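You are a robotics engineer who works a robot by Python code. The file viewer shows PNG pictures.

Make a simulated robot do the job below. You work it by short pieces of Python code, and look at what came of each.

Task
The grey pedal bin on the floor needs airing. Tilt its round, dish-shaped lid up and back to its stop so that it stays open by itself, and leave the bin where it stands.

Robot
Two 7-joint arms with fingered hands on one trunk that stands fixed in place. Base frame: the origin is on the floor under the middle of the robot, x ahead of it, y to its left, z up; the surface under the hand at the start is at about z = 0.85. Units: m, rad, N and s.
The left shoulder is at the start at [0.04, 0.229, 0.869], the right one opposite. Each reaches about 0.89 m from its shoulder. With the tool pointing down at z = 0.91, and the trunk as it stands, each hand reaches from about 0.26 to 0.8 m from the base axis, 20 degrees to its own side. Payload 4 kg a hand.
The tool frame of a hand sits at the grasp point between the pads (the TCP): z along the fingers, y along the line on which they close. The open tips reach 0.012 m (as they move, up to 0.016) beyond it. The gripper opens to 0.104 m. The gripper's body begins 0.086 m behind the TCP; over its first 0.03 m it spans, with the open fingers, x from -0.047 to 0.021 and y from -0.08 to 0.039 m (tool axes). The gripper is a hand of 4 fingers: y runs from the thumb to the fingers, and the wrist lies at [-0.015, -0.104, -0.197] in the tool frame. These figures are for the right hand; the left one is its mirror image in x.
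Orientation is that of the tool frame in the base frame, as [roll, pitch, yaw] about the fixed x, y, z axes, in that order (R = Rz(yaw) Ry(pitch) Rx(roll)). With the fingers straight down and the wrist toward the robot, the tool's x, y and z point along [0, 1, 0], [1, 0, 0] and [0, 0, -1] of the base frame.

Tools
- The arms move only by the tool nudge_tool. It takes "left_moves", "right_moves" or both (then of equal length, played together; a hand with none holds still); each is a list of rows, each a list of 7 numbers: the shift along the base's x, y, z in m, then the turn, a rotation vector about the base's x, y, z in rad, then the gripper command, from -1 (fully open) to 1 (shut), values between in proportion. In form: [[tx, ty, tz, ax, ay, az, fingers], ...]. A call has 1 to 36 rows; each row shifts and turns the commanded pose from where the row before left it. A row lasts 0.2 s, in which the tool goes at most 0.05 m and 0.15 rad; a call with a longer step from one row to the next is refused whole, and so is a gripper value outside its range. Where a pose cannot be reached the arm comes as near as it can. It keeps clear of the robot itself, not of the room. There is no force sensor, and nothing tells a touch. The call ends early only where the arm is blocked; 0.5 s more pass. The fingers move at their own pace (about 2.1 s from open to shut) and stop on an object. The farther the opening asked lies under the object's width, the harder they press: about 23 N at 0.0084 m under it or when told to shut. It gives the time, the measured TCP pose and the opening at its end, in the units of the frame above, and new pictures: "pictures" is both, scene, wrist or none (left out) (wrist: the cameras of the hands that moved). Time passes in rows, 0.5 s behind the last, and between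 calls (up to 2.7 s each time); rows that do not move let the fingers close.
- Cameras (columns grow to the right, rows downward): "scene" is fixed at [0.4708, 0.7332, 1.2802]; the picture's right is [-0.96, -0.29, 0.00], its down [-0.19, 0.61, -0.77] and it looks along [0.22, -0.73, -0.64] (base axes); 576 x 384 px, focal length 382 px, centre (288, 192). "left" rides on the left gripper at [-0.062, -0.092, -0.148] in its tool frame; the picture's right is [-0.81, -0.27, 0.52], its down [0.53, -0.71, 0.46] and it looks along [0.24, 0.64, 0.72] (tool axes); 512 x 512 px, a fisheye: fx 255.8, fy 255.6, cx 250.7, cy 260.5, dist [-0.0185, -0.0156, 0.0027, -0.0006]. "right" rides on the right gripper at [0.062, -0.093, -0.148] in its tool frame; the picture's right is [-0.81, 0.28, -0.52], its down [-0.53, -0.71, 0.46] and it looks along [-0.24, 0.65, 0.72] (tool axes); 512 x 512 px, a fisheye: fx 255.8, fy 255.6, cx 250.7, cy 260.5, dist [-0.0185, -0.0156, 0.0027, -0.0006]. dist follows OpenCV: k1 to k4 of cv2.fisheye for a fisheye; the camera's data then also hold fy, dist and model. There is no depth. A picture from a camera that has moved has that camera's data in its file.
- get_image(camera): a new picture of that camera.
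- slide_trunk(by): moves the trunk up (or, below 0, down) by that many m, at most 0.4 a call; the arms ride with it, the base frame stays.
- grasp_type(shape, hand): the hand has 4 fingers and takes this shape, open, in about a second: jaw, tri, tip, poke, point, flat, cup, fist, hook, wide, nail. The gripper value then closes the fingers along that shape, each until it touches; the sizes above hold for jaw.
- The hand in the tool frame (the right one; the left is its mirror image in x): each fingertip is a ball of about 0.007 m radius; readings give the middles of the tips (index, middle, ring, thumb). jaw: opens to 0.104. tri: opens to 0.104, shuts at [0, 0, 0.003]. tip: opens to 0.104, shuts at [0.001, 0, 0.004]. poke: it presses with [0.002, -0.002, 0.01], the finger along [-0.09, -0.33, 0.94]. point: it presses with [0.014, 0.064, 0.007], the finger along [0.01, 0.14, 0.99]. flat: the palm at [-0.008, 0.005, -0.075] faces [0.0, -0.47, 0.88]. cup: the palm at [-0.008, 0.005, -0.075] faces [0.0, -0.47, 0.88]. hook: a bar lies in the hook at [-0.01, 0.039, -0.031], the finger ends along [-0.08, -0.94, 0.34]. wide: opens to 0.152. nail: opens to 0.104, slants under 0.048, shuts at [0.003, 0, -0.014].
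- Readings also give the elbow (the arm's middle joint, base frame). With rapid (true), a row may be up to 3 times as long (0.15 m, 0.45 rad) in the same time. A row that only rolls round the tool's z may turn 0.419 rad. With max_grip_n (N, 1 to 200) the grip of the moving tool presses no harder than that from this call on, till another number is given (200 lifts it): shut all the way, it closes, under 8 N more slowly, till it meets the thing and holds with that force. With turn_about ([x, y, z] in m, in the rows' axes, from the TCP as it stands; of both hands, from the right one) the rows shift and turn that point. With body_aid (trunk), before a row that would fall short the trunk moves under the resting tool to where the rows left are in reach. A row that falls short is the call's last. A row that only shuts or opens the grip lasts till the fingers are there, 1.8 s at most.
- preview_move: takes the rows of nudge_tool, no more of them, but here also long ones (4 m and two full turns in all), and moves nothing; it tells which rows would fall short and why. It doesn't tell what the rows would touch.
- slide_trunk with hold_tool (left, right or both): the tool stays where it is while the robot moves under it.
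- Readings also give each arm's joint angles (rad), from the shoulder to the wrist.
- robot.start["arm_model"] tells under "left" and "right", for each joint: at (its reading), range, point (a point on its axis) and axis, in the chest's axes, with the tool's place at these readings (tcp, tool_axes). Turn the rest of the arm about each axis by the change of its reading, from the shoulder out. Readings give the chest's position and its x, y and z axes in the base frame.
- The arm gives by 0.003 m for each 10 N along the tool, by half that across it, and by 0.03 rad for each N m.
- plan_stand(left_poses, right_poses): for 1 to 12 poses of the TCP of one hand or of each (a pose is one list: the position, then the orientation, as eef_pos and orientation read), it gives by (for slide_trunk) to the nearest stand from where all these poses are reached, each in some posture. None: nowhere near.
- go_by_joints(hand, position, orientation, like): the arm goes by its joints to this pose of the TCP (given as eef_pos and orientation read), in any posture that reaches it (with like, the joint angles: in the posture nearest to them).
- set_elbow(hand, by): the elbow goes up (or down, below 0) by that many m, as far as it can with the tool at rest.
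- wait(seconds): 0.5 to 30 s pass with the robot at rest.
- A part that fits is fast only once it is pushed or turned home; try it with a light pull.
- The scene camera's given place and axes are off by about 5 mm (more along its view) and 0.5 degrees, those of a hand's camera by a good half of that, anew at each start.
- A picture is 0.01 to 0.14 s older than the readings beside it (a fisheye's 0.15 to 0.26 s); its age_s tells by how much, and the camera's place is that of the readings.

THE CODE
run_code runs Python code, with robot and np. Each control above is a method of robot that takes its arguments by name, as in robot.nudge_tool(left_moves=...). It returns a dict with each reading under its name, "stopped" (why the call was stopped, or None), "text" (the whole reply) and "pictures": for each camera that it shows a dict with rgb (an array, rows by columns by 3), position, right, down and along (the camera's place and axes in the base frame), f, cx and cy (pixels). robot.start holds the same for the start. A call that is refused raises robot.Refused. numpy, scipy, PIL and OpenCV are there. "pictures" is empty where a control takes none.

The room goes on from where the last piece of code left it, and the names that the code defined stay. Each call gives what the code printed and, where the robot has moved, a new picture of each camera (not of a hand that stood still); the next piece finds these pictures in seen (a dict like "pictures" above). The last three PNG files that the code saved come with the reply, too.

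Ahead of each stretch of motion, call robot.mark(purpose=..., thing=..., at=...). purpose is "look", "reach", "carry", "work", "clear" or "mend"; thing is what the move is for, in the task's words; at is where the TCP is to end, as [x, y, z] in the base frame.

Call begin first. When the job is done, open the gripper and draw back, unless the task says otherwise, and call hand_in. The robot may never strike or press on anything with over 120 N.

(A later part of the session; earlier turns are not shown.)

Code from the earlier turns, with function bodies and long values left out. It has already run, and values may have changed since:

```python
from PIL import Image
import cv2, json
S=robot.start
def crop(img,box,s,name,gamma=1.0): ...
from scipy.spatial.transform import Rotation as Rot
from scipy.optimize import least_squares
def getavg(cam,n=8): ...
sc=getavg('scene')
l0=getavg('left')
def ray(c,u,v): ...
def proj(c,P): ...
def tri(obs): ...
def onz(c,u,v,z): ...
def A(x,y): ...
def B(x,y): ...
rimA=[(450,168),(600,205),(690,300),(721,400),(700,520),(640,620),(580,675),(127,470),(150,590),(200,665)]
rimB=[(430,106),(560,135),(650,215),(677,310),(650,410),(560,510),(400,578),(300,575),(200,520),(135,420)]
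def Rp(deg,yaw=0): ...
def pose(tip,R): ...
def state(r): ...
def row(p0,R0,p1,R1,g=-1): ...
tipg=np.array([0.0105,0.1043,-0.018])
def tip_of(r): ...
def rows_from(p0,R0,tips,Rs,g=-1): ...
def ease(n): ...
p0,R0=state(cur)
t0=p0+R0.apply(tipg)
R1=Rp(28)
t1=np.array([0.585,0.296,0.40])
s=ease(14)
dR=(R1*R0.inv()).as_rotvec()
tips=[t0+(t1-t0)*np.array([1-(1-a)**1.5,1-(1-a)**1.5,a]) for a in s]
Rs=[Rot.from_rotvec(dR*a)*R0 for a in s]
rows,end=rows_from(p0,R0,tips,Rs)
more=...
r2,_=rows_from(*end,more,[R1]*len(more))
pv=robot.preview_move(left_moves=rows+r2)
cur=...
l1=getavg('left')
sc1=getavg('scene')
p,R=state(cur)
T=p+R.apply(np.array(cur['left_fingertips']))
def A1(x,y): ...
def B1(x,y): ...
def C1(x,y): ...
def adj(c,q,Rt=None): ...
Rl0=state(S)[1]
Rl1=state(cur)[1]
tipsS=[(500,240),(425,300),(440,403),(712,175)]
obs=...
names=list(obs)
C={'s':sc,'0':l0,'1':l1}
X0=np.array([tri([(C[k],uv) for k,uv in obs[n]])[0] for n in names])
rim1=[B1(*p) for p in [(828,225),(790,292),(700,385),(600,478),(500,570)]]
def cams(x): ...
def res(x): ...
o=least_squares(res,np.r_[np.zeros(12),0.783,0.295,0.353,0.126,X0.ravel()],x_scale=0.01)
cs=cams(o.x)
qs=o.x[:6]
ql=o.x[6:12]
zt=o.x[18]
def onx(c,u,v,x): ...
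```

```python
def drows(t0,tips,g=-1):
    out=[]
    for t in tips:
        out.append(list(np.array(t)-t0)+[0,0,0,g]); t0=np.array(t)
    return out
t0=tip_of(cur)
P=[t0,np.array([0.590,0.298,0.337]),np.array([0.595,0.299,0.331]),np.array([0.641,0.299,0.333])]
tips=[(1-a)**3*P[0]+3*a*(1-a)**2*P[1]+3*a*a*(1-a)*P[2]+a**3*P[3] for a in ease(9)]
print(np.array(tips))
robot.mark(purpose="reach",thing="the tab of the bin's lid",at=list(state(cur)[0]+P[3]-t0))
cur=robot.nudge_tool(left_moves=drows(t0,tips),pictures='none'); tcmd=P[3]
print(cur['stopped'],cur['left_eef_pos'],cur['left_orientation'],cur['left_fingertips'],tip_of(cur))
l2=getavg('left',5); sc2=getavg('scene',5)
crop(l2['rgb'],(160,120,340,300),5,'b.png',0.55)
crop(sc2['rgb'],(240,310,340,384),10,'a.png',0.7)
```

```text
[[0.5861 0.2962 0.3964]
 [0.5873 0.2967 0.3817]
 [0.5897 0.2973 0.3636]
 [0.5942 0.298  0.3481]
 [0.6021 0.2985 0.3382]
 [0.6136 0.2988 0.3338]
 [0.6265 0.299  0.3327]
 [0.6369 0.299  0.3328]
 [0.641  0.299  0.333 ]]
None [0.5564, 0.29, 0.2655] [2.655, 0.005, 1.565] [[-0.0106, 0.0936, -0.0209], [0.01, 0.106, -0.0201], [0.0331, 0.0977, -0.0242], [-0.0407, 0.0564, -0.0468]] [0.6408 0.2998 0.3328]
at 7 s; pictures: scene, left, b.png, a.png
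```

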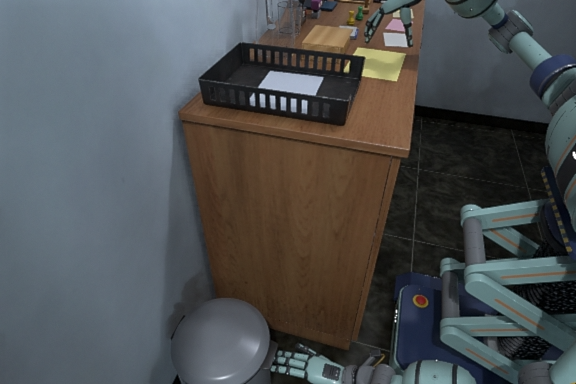

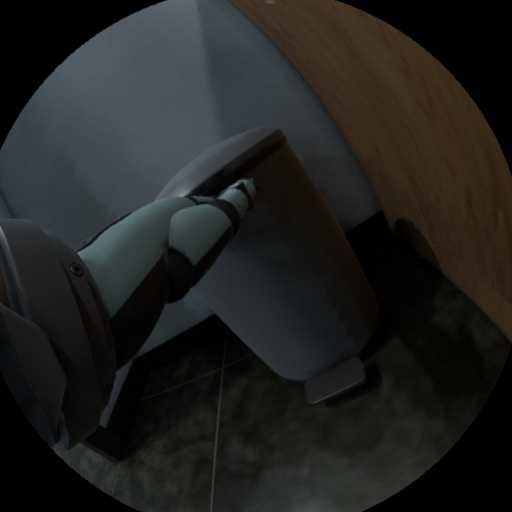

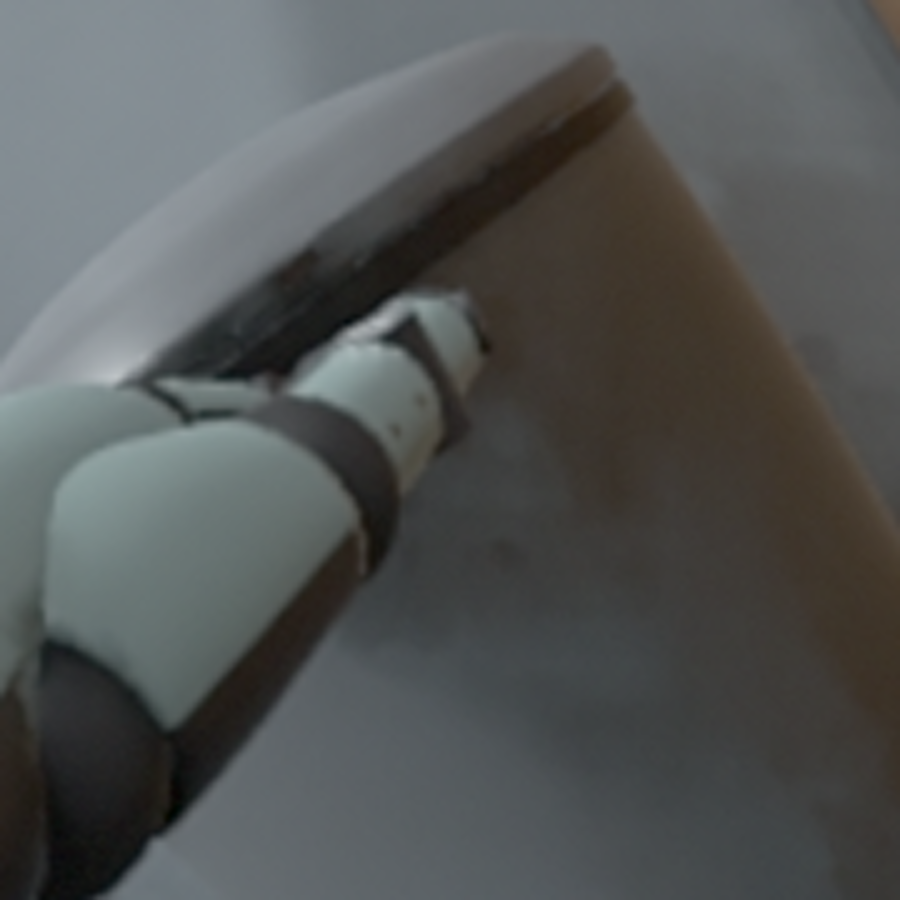

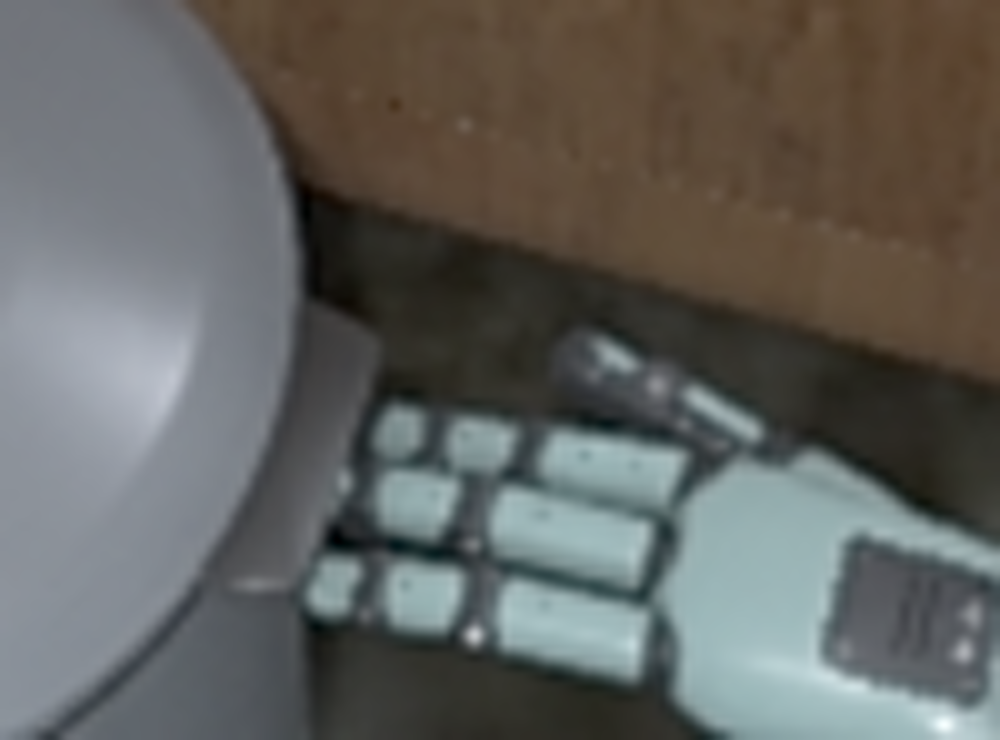

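```python
H=np.array([0.902,0.299,0.353])
def arc(deg,u,w=-0.010):
    a=np.radians(deg); return H+np.array([-u*np.cos(a)+w*np.sin(a),0,u*np.sin(a)+w*np.cos(a)])
angs=[-1.2,0.8,3.5,7,11.5,16.5,22,27.5,33,38.5,44,49,53.5,57,59.2,60]
tips=[arc(a,np.interp(a,[2,18],[0.2605,0.254])) for a in angs]
print(np.array(tips))
robot.mark(purpose="work",thing="the lid of the grey pedal bin",at=list(state(cur)[0]+tips[-1]-tcmd))
cur=robot.nudge_tool(left_moves=drows(tcmd,tips),pictures='none'); tcmd=tips[-1]
print(cur['stopped'],cur['left_eef_pos'],cur['left_orientation'],cur['left_fingertips'],tip_of(cur))
l3=getavg('left',5); sc3=getavg('scene',5); cur3=cur
crop(l3['rgb'],(140,130,420,430),3,'b.png',0.55)
crop(sc3['rgb'],(130,230,330,384),5,'a.png',0.7)
```

```text
[[0.6418 0.299  0.3375]
 [0.6414 0.299  0.3466]
 [0.642  0.299  0.3589]
 [0.6442 0.299  0.3746]
 [0.6485 0.299  0.3944]
 [0.655  0.299  0.4157]
 [0.6627 0.299  0.4389]
 [0.6721 0.299  0.4614]
 [0.6835 0.299  0.483 ]
 [0.697  0.299  0.5033]
 [0.7123 0.299  0.5222]
 [0.7278 0.299  0.5381]
 [0.7429 0.299  0.5512]
 [0.7553 0.299  0.5606]
 [0.7634 0.299  0.5661]
 [0.7663 0.299  0.568 ]]
None [0.6815, 0.2889, 0.5015] [2.655, 0.005, 1.565] [[-0.011, 0.0955, -0.0241], [0.0092, 0.107, -0.0202], [0.0331, 0.0977, -0.0242], [-0.0407, 0.0564, -0.0468]] [0.7667 0.2979 0.5693]
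at 10 s; pictures: scene, left, b.png, a.png
```

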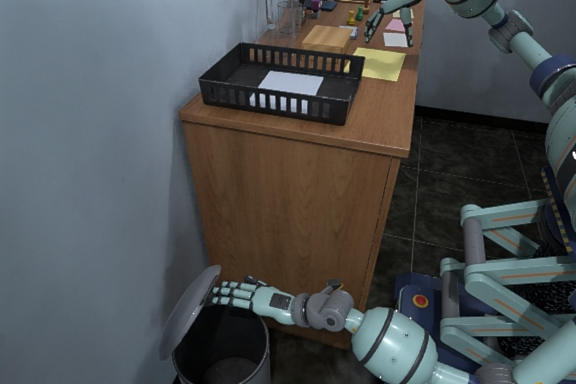

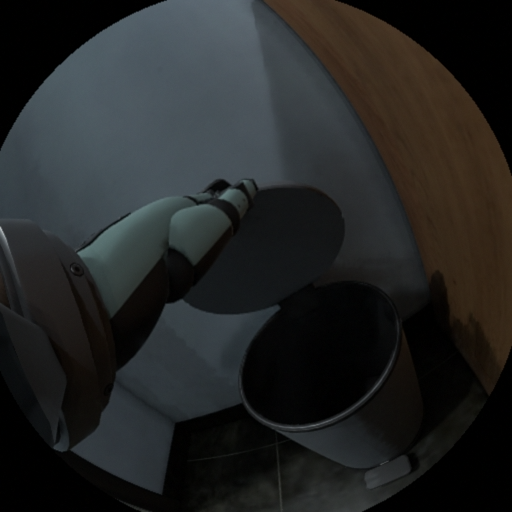

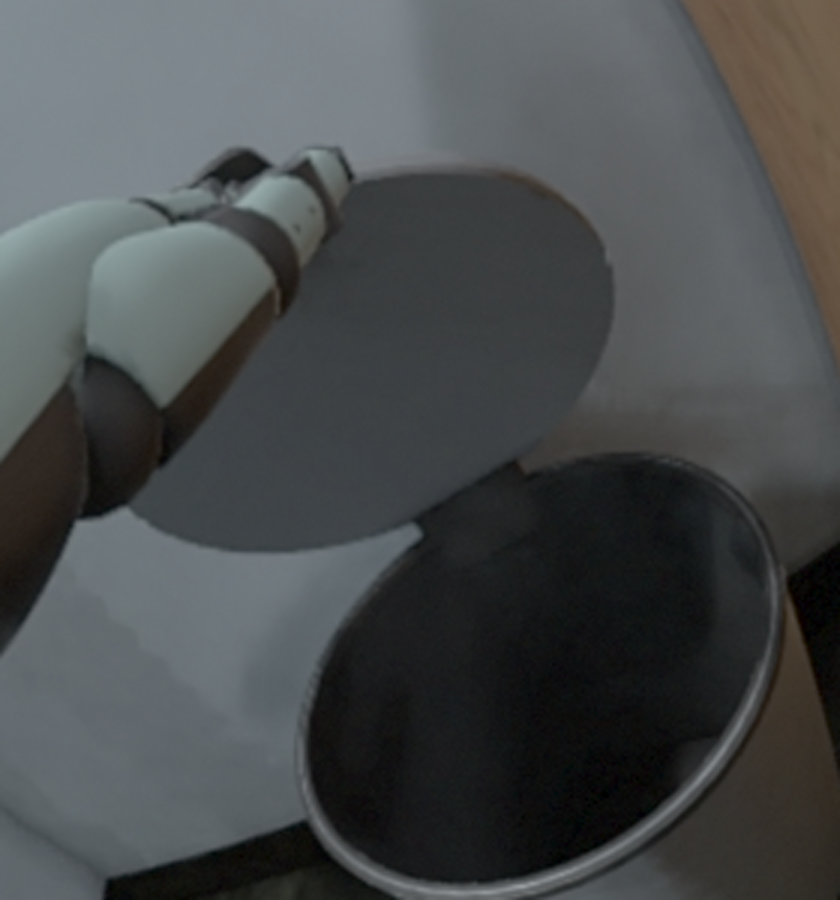

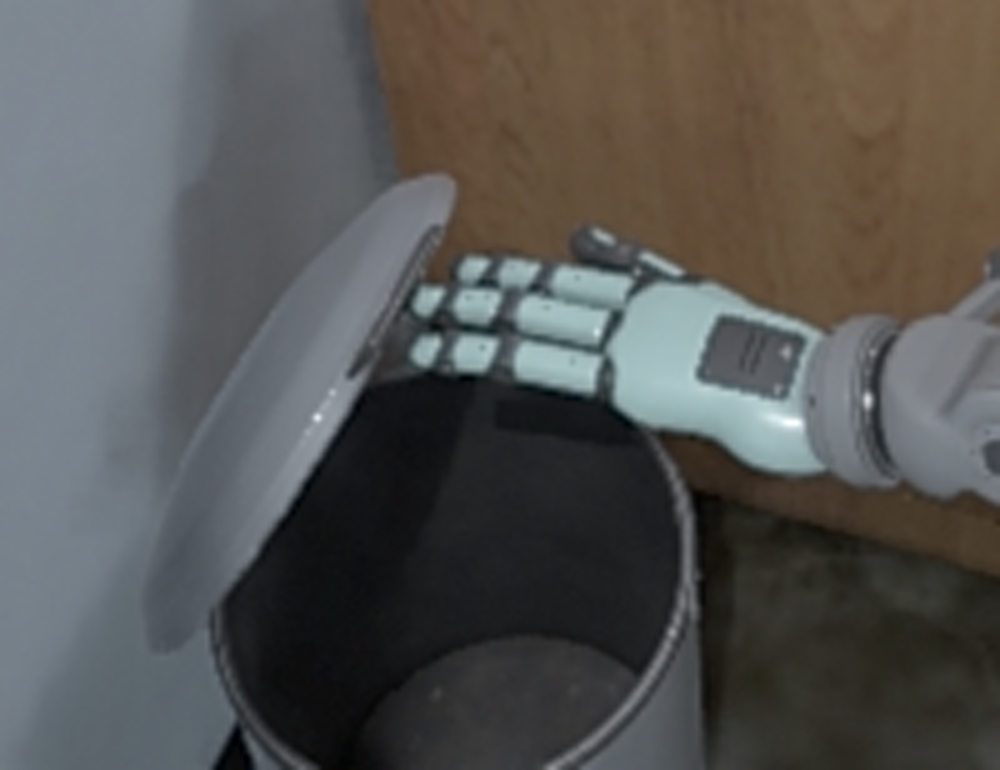

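```python
def B3(x,y): return (140+(x+.5)/3-.5,130+(y+.5)/3-.5)
def A3(x,y): return (130+(x+.5)/5-.5,230+(y+.5)/5-.5)
c3=adj(l3,ql,state(cur3)[1]); s3=adj(sc3,qs)
print('tab corner R',tri([(s3,A3(440,228)),(c3,B3(240,150))]))
def cdist(c,Q3,pts):
    Q=proj(c,Q3); r=[]
    for p in pts:
        d=np.linalg.norm(Q-p,axis=1); i=min(d.argmin(),len(Q)-2); tg=Q[i+1]-Q[i]; tg/=np.linalg.norm(tg); e=np.array(p)-Q[i]
        r.append(tg[0]*e[1]-tg[1]*e[0])
    return r
aa=np.linspace(0,2*np.pi,2000)
def circ(cx,cy,cz,deg,rad=0.1267):
    a=np.radians(deg); u=np.array([-np.cos(a),0,np.sin(a)])
    return np.array([cx,cy,cz])+rad*np.outer(np.cos(aa),u)+rad*np.outer(np.sin(aa),[0,1,0])
pl=[B3(*p) for p in [(360,181),(440,172),(520,181),(580,218),(613,290),(590,378),(530,450),(400,532),(290,551),(200,543),(135,512)]]
ps=[A3(*p) for p in [(456,190),(449,222),(350,408),(300,478),(250,565),(210,615),(170,651)]]
f=least_squares(lambda q:np.r_[cdist(c3,circ(*q),pl),cdist(s3,circ(*q),ps)],[0.84,0.299,0.46,60],x_scale=[.01,.01,.01,1])
print(f.x,np.round(f.fun,1))
c0=o.x[12:15]; c1=f.x[:3]; a=np.radians(f.x[3])
Rm=np.array([[np.cos(a),np.sin(a)],[-np.sin(a),np.cos(a)]])
h=np.linalg.solve(np.eye(2)-Rm,c1[[0,2]]-Rm@c0[[0,2]]); print('hinge',h)
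tp=tip_of(cur3); print('tip in lid',(tp-c1)@[-np.cos(a),0,np.sin(a)],(tp-c1)@[np.sin(a),0,np.cos(a)])
# bin rim
pr=[B3(*p) for p in [(297,760),(330,860),(470,900),(640,855),(740,750),(787,620),(750,500),(640,453),(340,630)]]
pr2=[A3(*p) for p in [(697,570),(680,480),(660,690),(590,765),(210,630),(240,715),(290,762)]]
g=least_squares(lambda q:np.r_[cdist(c3,circ(q[0],q[1],q[2],0,q[3]),pr),cdist(s3,circ(q[0],q[1],q[2],0,q[3]),pr2)],[0.78,0.299,0.345,0.125],x_scale=0.01)
print('bin rim',g.x,np.round(g.fun,1))
# dome height from the level view
c2=adj(l2,ql,state(cur3)[1])
def B2(x,y): return (160+(x+.5)/5-.5,120+(y+.5)/5-.5)
for p in [(200,165),(300,110),(420,60),(520,33),(100,255)]: print(onx(c2,*B2(*p),0.76))
```

```text
tab corner R (array([0.7716, 0.2683, 0.5813]), [array([-0.1,  0.5]), array([ 0.3, -1. ])])
[ 0.8438  0.3016  0.4506 58.9488] [ 0.3 -0.3  0.2 -0.8 -0.8 -0.2  0.   1.7 -0.3 -0.9 -0.8 -0.8 -0.7 -0.5
  0.6 -0.8 -0.3  1.1]
hinge [0.9005 0.3413]
tip in lid 0.14152707635247505 -0.004803976273439991
bin rim [0.7741 0.3006 0.3416 0.1246] [ 0.1 -1.8  1.8 -1.8 -0.3 -0.1  0.2 -0.1  0.   1.1  1.3  0.3 -0.1 -1.
  0.1  1.8]
[0.76   0.2856 0.3924]
[0.76   0.2542 0.3878]
[0.76   0.2195 0.3798]
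[0.76   0.1927 0.3706]
[0.76   0.3241 0.39  ]
at 10 s; pictures: none, as the robot has not moved
```

```python
H=np.array([0.9005,0.299,0.3413])
d=tcmd-H; a0=59.0; ar=np.radians(a0)
u0=d@[-np.cos(ar),0,np.sin(ar)]; w0=d@[np.sin(ar),0,np.cos(ar)]; print(u0,w0)
angs=[60,62.5,66,70,74,77.5,80.5,82.7,84.2,85]
tips=[arc(a,np.interp(a,[59,72],[u0,0.250]),w0) for a in angs]
print(np.array(tips))
rows=drows(tcmd,tips); pv=robot.preview_move(left_moves=rows)['text']; print(pv)
if 'every row is in reach' in pv:
    robot.mark(purpose="work",thing="the lid of the grey pedal bin",at=list(state(cur)[0]+tips[-1]-tcmd))
    cur=robot.nudge_tool(left_moves=rows,pictures='none'); tcmd=tips[-1]
    print(cur['stopped'],cur['left_eef_pos'],cur['left_orientation'],cur['left_fingertips'],tip_of(cur))
    l4=getavg('left',5); sc4=getavg('scene',5); cur4=cur
    crop(l4['rgb'],(140,150,420,490),3,'b.png',0.55)
    crop(sc4['rgb'],(110,230,310,384),5,'a.png',0.7)
```

```text
0.2633921389399459 0.0017461307110069248
[[0.7708 0.299  0.5694]
 [0.7821 0.299  0.5725]
 [0.7979 0.299  0.576 ]
 [0.8159 0.299  0.5788]
 [0.8333 0.299  0.5821]
 [0.8481 0.299  0.5858]
 [0.861  0.299  0.5882]
 [0.8705 0.299  0.5895]
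 [0.877  0.299  0.5902]
 [0.8805 0.299  0.5905]]
every row is in reach
left fingertips at the last pose, as now bent (base frame): [[0.869, 0.277, 0.59], [0.881, 0.298, 0.591], [0.87, 0.321, 0.59], [0.823, 0.247, 0.591]]
None [0.7959, 0.2879, 0.5245] [2.655, 0.005, 1.565] [[-0.011, 0.0955, -0.0241], [0.0104, 0.1057, -0.0194], [0.0331, 0.0977, -0.0242], [-0.0407, 0.0564, -0.0468]] [0.8803 0.2981 0.591 ]
at 13 s; pictures: scene, left, b.png, a.png
```

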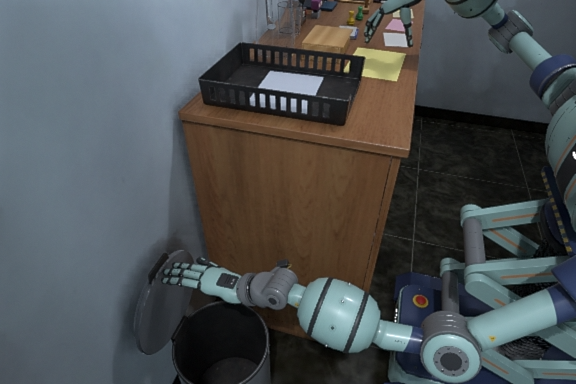

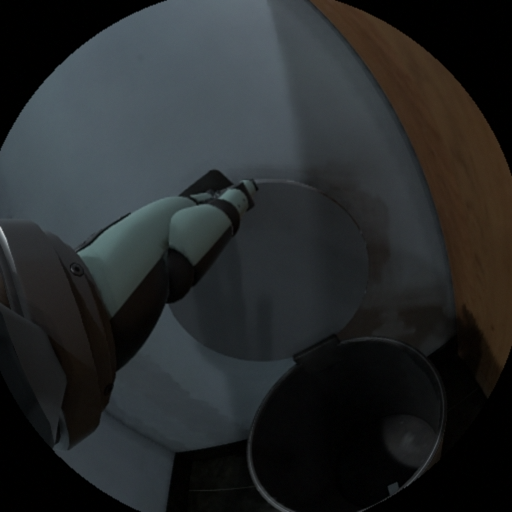

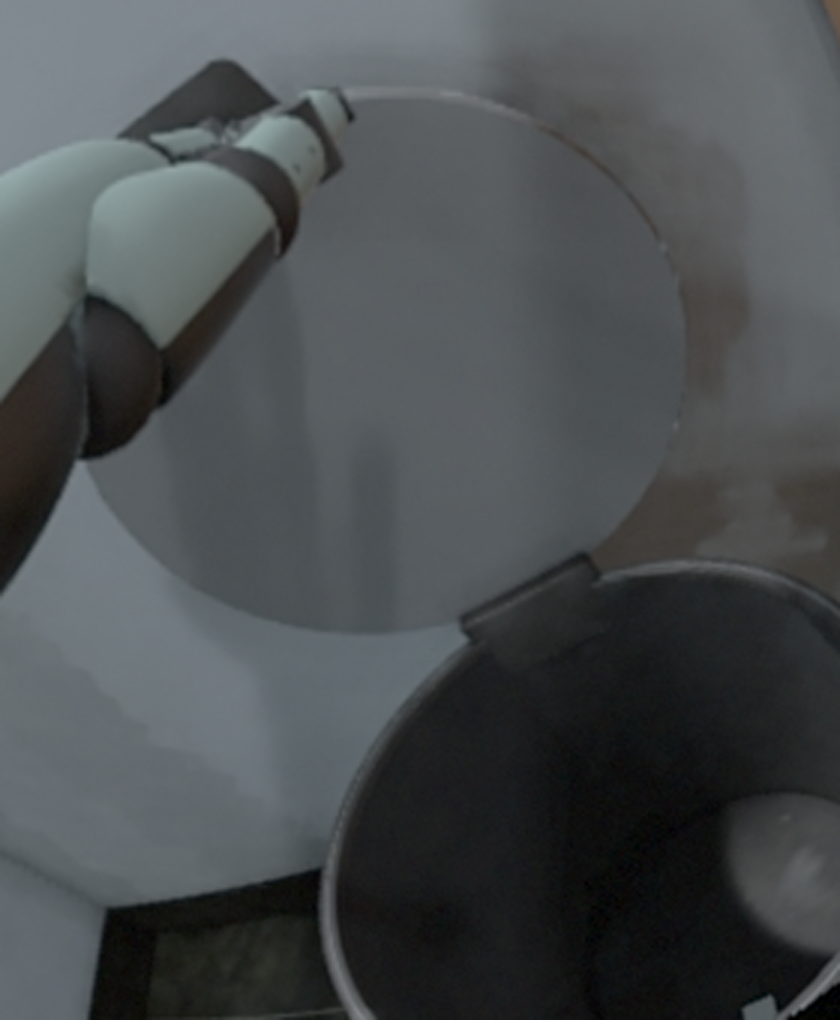

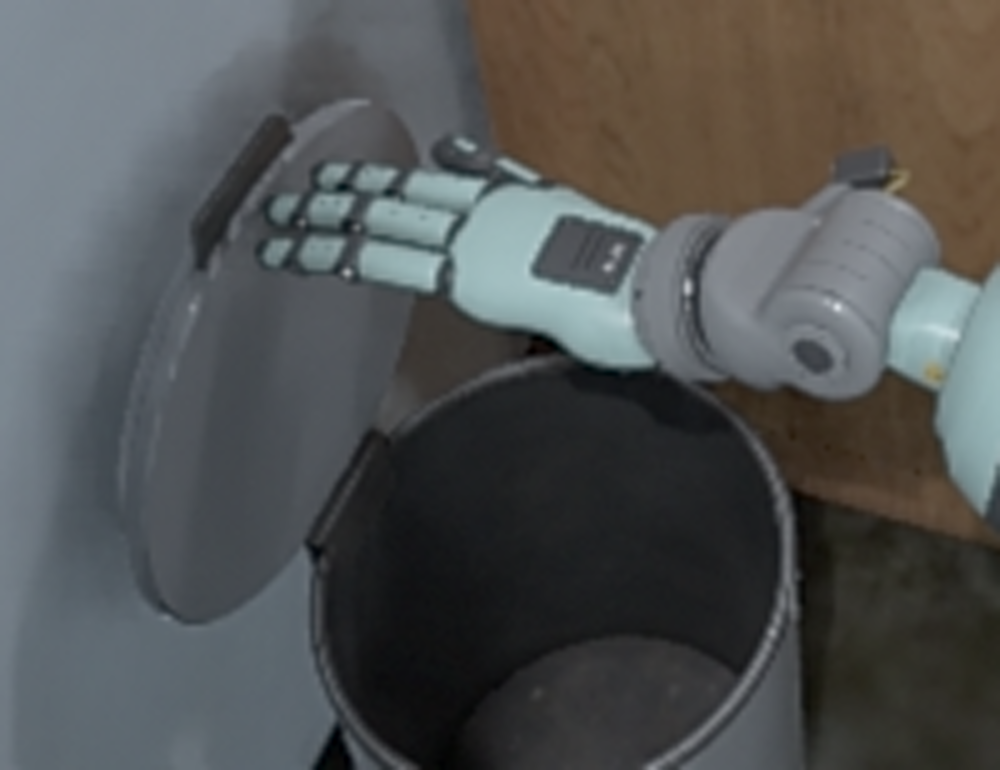

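```python
def B4(x,y): return (140+(x+.5)/3-.5,150+(y+.5)/3-.5)
def A4(x,y): return (110+(x+.5)/5-.5,230+(y+.5)/5-.5)
c4=adj(l4,ql,state(cur4)[1]); s4=adj(sc4,qs)
tc=tri([(s4,A4(277,115)),(c4,B4(225,58))]); print('tab corner',tc, np.degrees(np.arctan2(tc[0][2]-H[2],H[0]-tc[0][0])))
pl=[B4(*p) for p in [(360,97),(440,98),(520,120),(600,170),(660,250),(686,350),(670,445),(610,540),(440,628),(340,633),(200,593),(110,510)]]
ps=[A4(*p) for p in [(370,102),(412,140),(405,340),(385,395),(290,555),(240,603),(190,620),(150,560),(150,440),(180,330),(310,135)]]
f=least_squares(lambda q:np.r_[cdist(c4,circ(*q),pl),cdist(s4,circ(*q),ps)],[0.9,0.299,0.46,90],x_scale=[.01,.01,.01,1])
print(f.x,np.round(f.fun,1))
a=np.radians(f.x[3]); print('tip to lid plane',(tip_of(cur4)-f.x[:3])@[np.sin(a),0,np.cos(a)])
l5=getavg('left',5); sc5=getavg('scene',5)
crop(sc5['rgb'],(110,230,310,384),5,'a.png',0.7)
d=np.abs(sc5['rgb']-sc4['rgb']).mean(2); print(d[240:360,130:200].max(),d[240:360,130:200].mean())
Image.fromarray(np.clip(d*10,0,255).astype(np.uint8)).save('d.png')
```

```text
tab corner (array([0.897 , 0.2671, 0.6162]), [array([-0. , -0.1]), array([-0.1,  0.2])]) 89.2796039678785
[ 0.898   0.3003  0.4692 88.2323] [-0.3 -0.1 -0.3 -0.5 -0.9 -0.1  0.7  1.7  0.7  0.1  1.   1.1  1.3 -0.3
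 -0.3 -0.7 -2.3 -2.7 -2.8 -1.5  0.3  1.   0.2]
tip to lid plane -0.013917108876515814
2.0 0.42151587301587295
at 13 s; pictures: a.png, d.png
```

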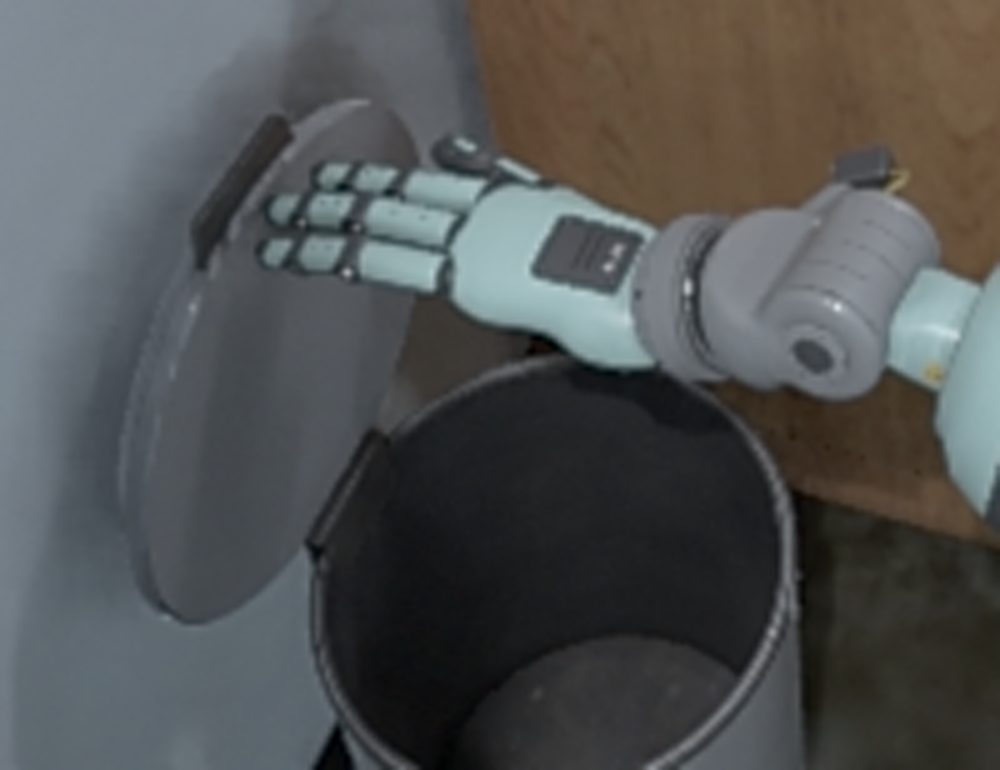

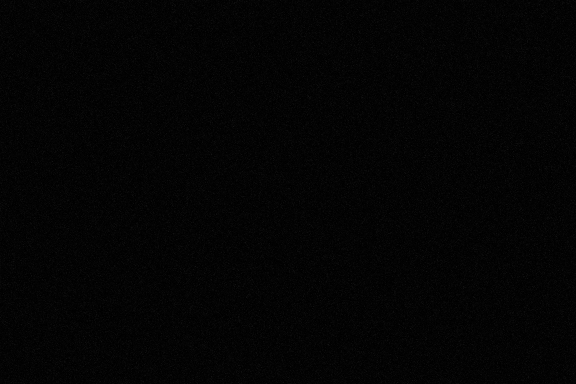

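```python
sc5=getavg('scene',20); l5=getavg('left',12)
a=sc5['rgb'][245:295,140:190]; a=np.clip((a-20)/(150-20),0,1)**0.8*255
a=cv2.resize(a.astype(np.uint8),None,fx=20,fy=20,interpolation=cv2.INTER_LANCZOS4)
Image.fromarray(a).save('a0.png')
b=a.copy(); tp=tip_of(cur4)
for dx in (0,0.007,0.012,0.017,0.022):
    q=(proj(s4,tp+[dx,0,0])[0]-[140,245]+.5)*20; cv2.circle(b,tuple(int(v) for v in q),4,(255,0,0),-1)
for q in (proj(s4,circ(*f.x)[::8])-[140,245]+.5)*20: cv2.circle(b,tuple(int(v) for v in q),2,(255,255,0),-1)
Image.fromarray(b).save('a1.png')
```

```text
at 13 s; pictures: a0.png, a1.png
```

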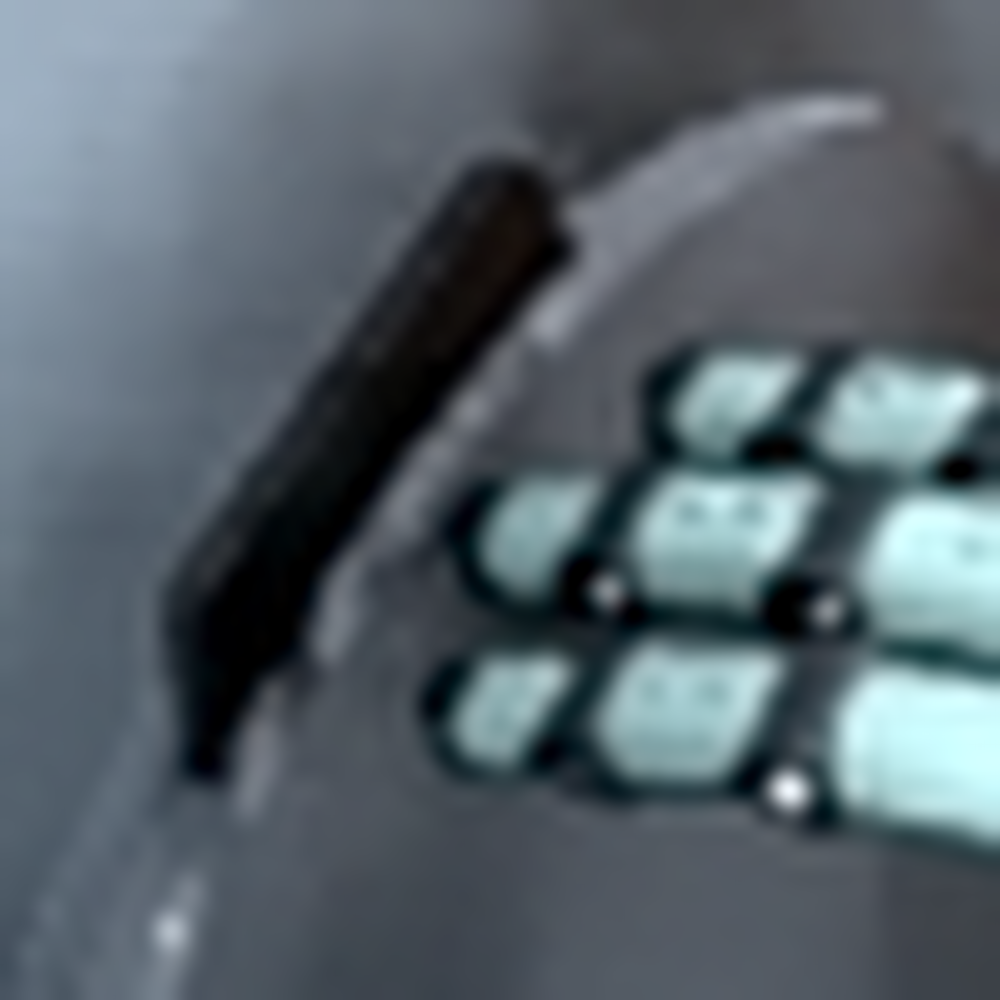

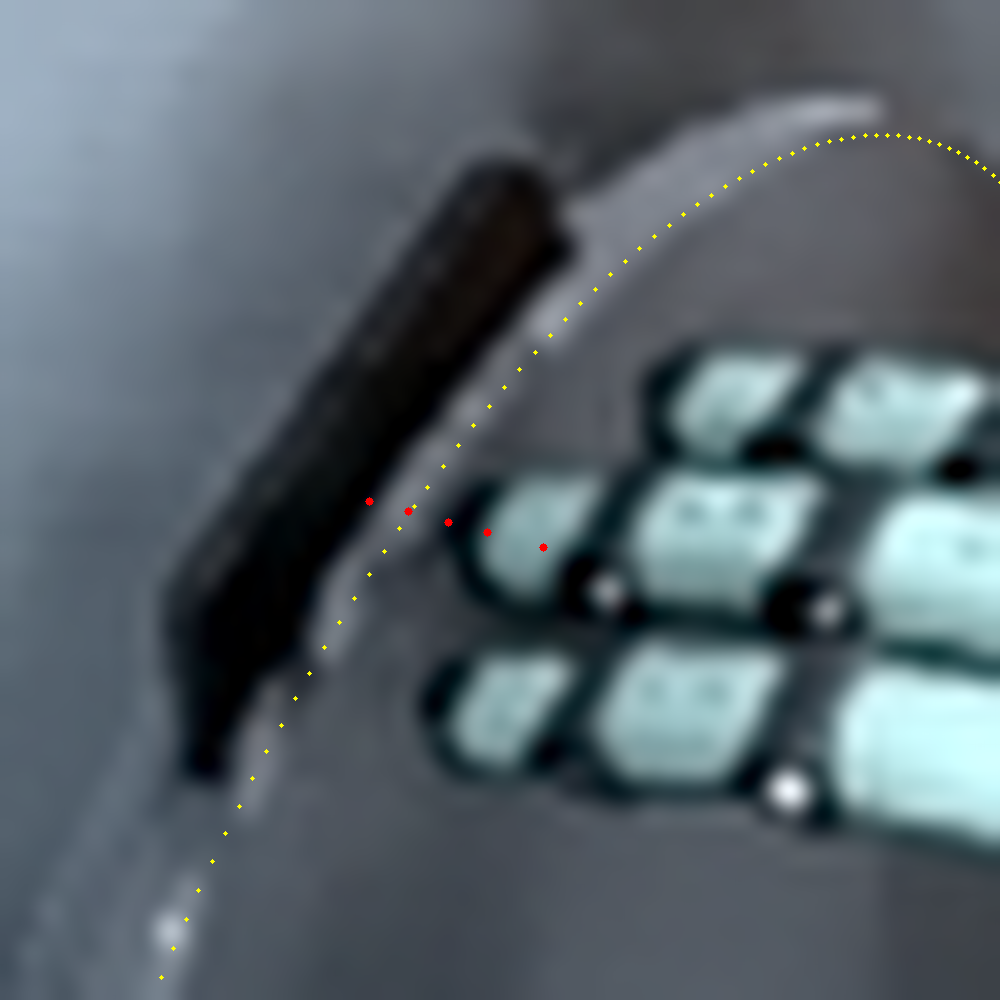

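```python
tips=[tcmd+np.array([0.012*a,0,0.0005*a]) for a in (0.25,0.55,0.82,1)]
robot.mark(purpose="work",thing="the lid of the grey pedal bin",at=list(state(cur)[0]+tips[-1]-tcmd))
cur=robot.nudge_tool(left_moves=drows(tcmd,tips),pictures='none'); tcmd=tips[-1]
print(cur['stopped'],cur['left_eef_pos'],cur['left_orientation'],cur['left_fingertips'],tip_of(cur))
l6=getavg('left',6); sc6=getavg('scene',12); cur6=cur
def zoom(s,name):
    a=s['rgb'][245:295,135:185]; a=np.clip((a-20)/(150-20),0,1)**0.8*255
    Image.fromarray(cv2.resize(a.astype(np.uint8),None,fx=16,fy=16,interpolation=cv2.INTER_LANCZOS4)).save(name)
zoom(sc6,'z.png')
crop(sc6['rgb'],(110,230,310,384),5,'a.png',0.7)
def diff(s1,s2,name):
    d=(s1['rgb']-s2['rgb']).mean(2)[230:384,110:310]
    Image.fromarray(cv2.resize(np.clip(128+d*6,0,255).astype(np.uint8),None,fx=5,fy=5,interpolation=cv2.INTER_CUBIC)).save(name)
diff(sc6,sc5,'d.png')
```

```text
None [0.8083, 0.2874, 0.5234] [2.655, 0.005, 1.565] [[-0.011, 0.0955, -0.0241], [0.0104, 0.1057, -0.0194], [0.0331, 0.0977, -0.0242], [-0.0407, 0.0564, -0.0468]] [0.8927 0.2976 0.5899]
at 15 s; pictures: scene, left, z.png, a.png, d.png
```

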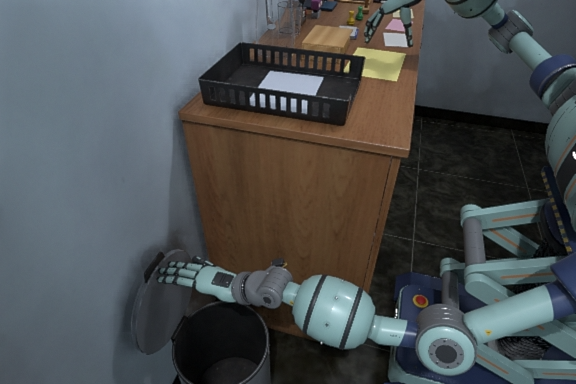

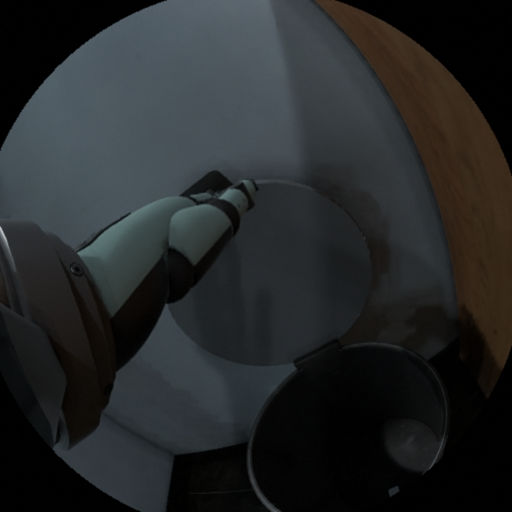

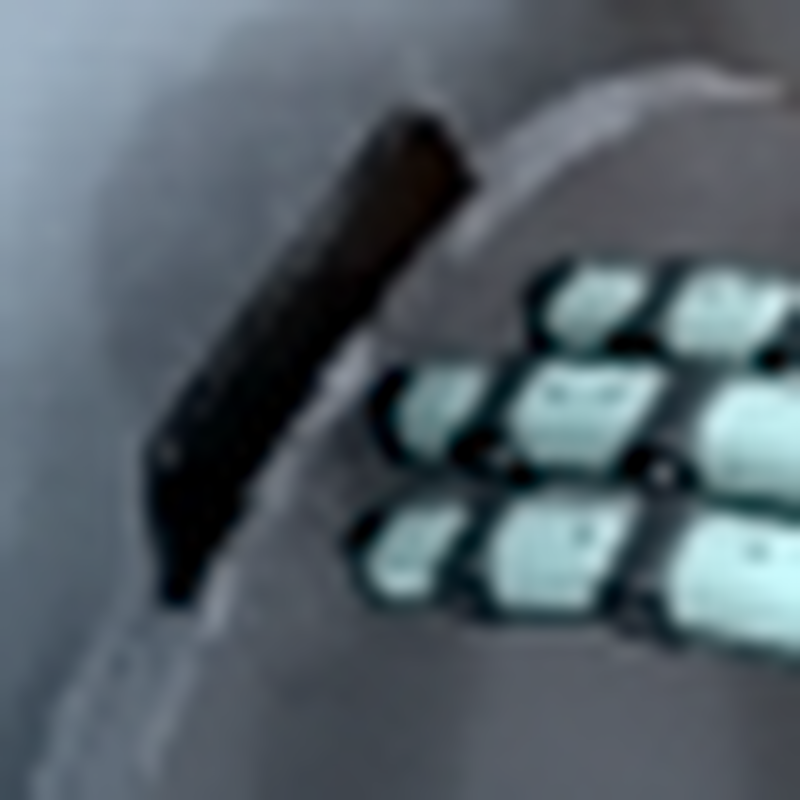

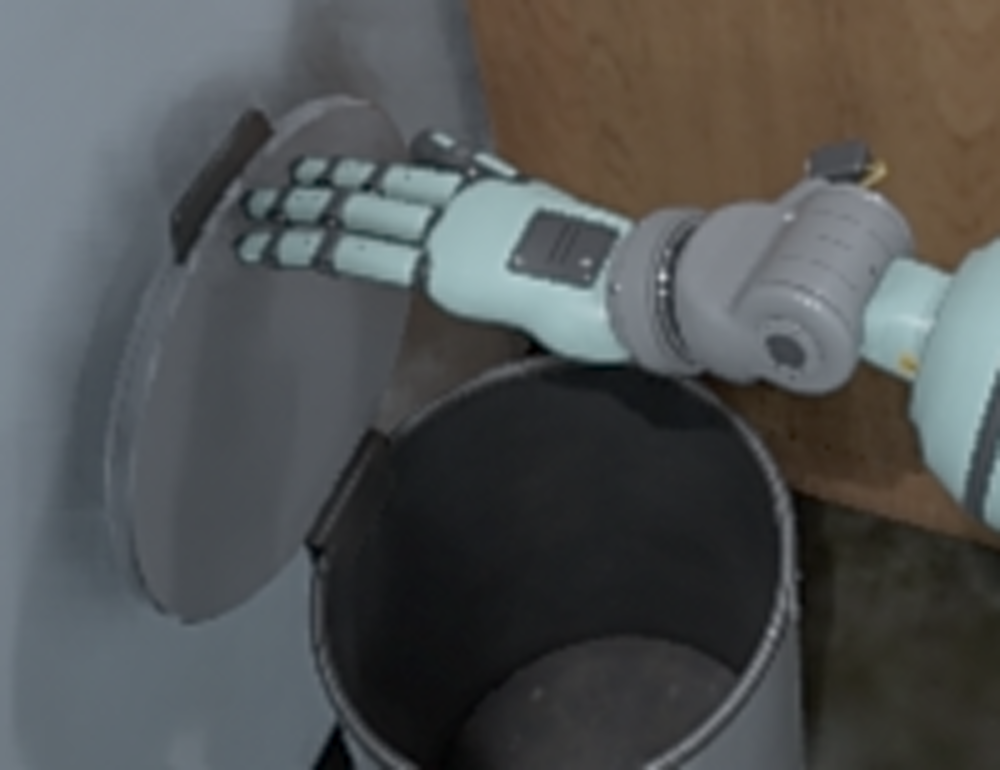

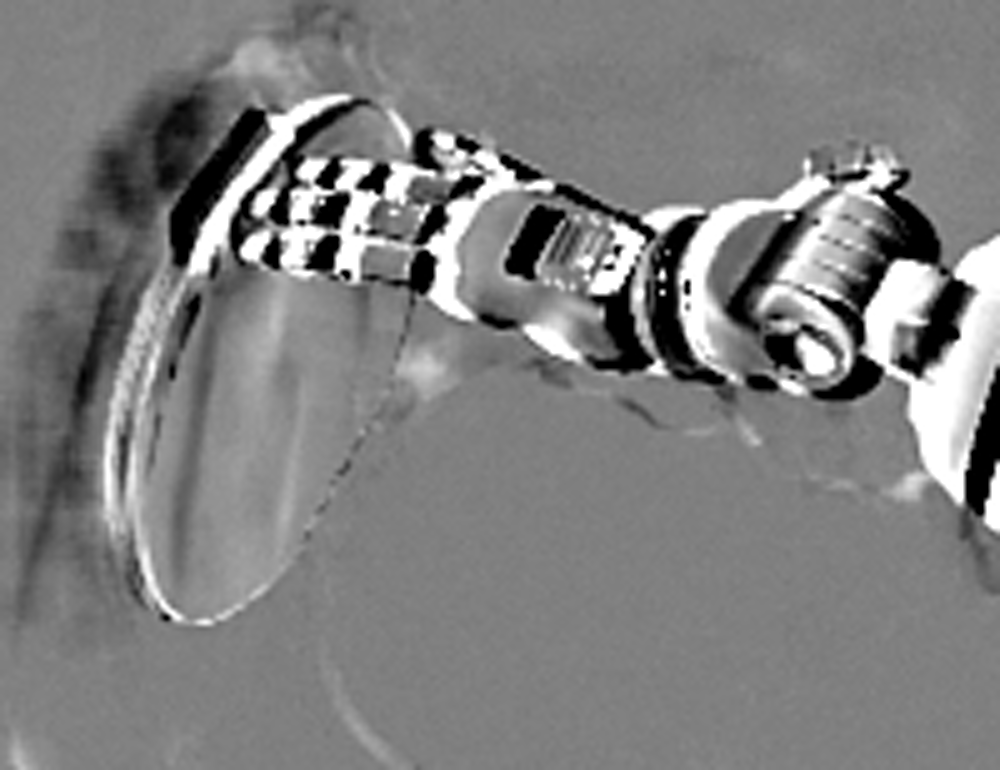

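```python
# baseboard's upper edge on the wall, from several hand-camera heights
L=[(cs['0'],[B(0,655),B(190,540),B(690,215)]),(cs['1'],[C1(0,828),C1(220,707),C1(675,430),C1(805,347)]),(c3,[B3(108,878),B3(305,821),B3(790,577)]),(c4,[B4(107,907),B4(320,870)])]
def rw(q):
    r=[]
    for c,pts in L:
        Q=np.c_[np.full(800,q[0]),np.linspace(-0.2,1.2,800),np.full(800,q[1])]
        r+=cdist(c,Q,pts)
    return r
w=least_squares(rw,[0.955,0.07],x_scale=0.01); print(w.x,np.round(w.fun,1))
c6=adj(l6,ql,state(cur6)[1])
crop(l6['rgb'],(140,150,420,490),3,'b.png',0.55)
s6=adj(sc6,qs)
print(tri([(s6,A4(254,108)),(c6,(215.5,169.5))]))
# dome silhouette in the level view, as a surface of revolution
c0=o.x[12:15]
for p in [(100,255),(200,165),(300,110),(420,60),(520,33),(595,45)]:
    dd=ray(c2,*B2(*p)); P0=c2['position']
    t=((c0-P0)[:2]@dd[:2])/(dd[:2]@dd[:2]); Pc=P0+t*dd
    print('r,h',np.linalg.norm((Pc-c0)[:2]),Pc[2]-c0[2])
```

```text
[0.9447 0.0792] [ 0.5 -0.2 -0.3  0.   0.1  0.2 -0.5  0.9  0.1 -0.2  0.5 -0.9]
(array([0.9093, 0.2669, 0.6153]), [array([-0.1,  0.3]), array([ 0.2, -0.6])])
r,h 0.029364667361003016 0.04200613980717721
r,h 0.009901265197810637 0.04546172155631323
r,h 0.04287004374898681 0.0407631433156847
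r,h 0.07934877113567261 0.03193365953370564
r,h 0.10690546919098651 0.021871085130994394
r,h 0.1220367136550617 0.007324141951191965
at 15 s; pictures: b.png
```

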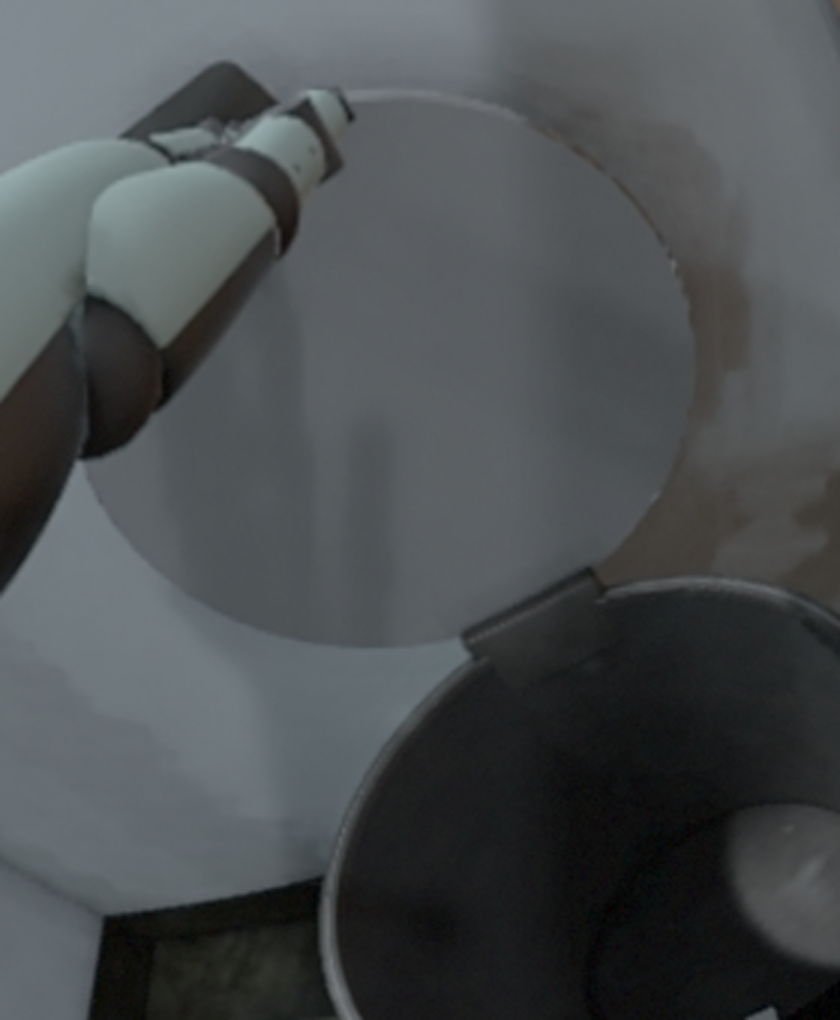

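```python
def step(dx,dz,prev):
    global cur,tcmd
    tips=[tcmd+np.array([dx*a,0,dz*a]) for a in (0.25,0.55,0.82,1)]
    robot.mark(purpose="work",thing="the lid of the grey pedal bin",at=list(state(cur)[0]+tips[-1]-tcmd))
    cur=robot.nudge_tool(left_moves=drows(tcmd,tips),pictures='none'); tcmd=tips[-1]
    print(cur['stopped'],cur['left_eef_pos'],cur['left_orientation'],cur['left_fingertips'],tip_of(cur))
    l=getavg('left',6); s=getavg('scene',12)
    crop(l['rgb'],(140,150,420,490),3,'b.png',0.55)
    crop(s['rgb'],(110,230,310,384),5,'a.png',0.7)
    diff(s,prev,'d.png'); return l,s
l7,sc7=step(0.011,-0.0005,sc6); cur7=cur
```

```text
None [0.8184, 0.2885, 0.5233] [2.655, 0.004, 1.566] [[-0.011, 0.0955, -0.0241], [0.0104, 0.1057, -0.0194], [0.0331, 0.0977, -0.0242], [-0.0407, 0.0564, -0.0468]] [0.9028 0.2988 0.5898]
at 16 s; pictures: scene, left, b.png, a.png, d.png
```

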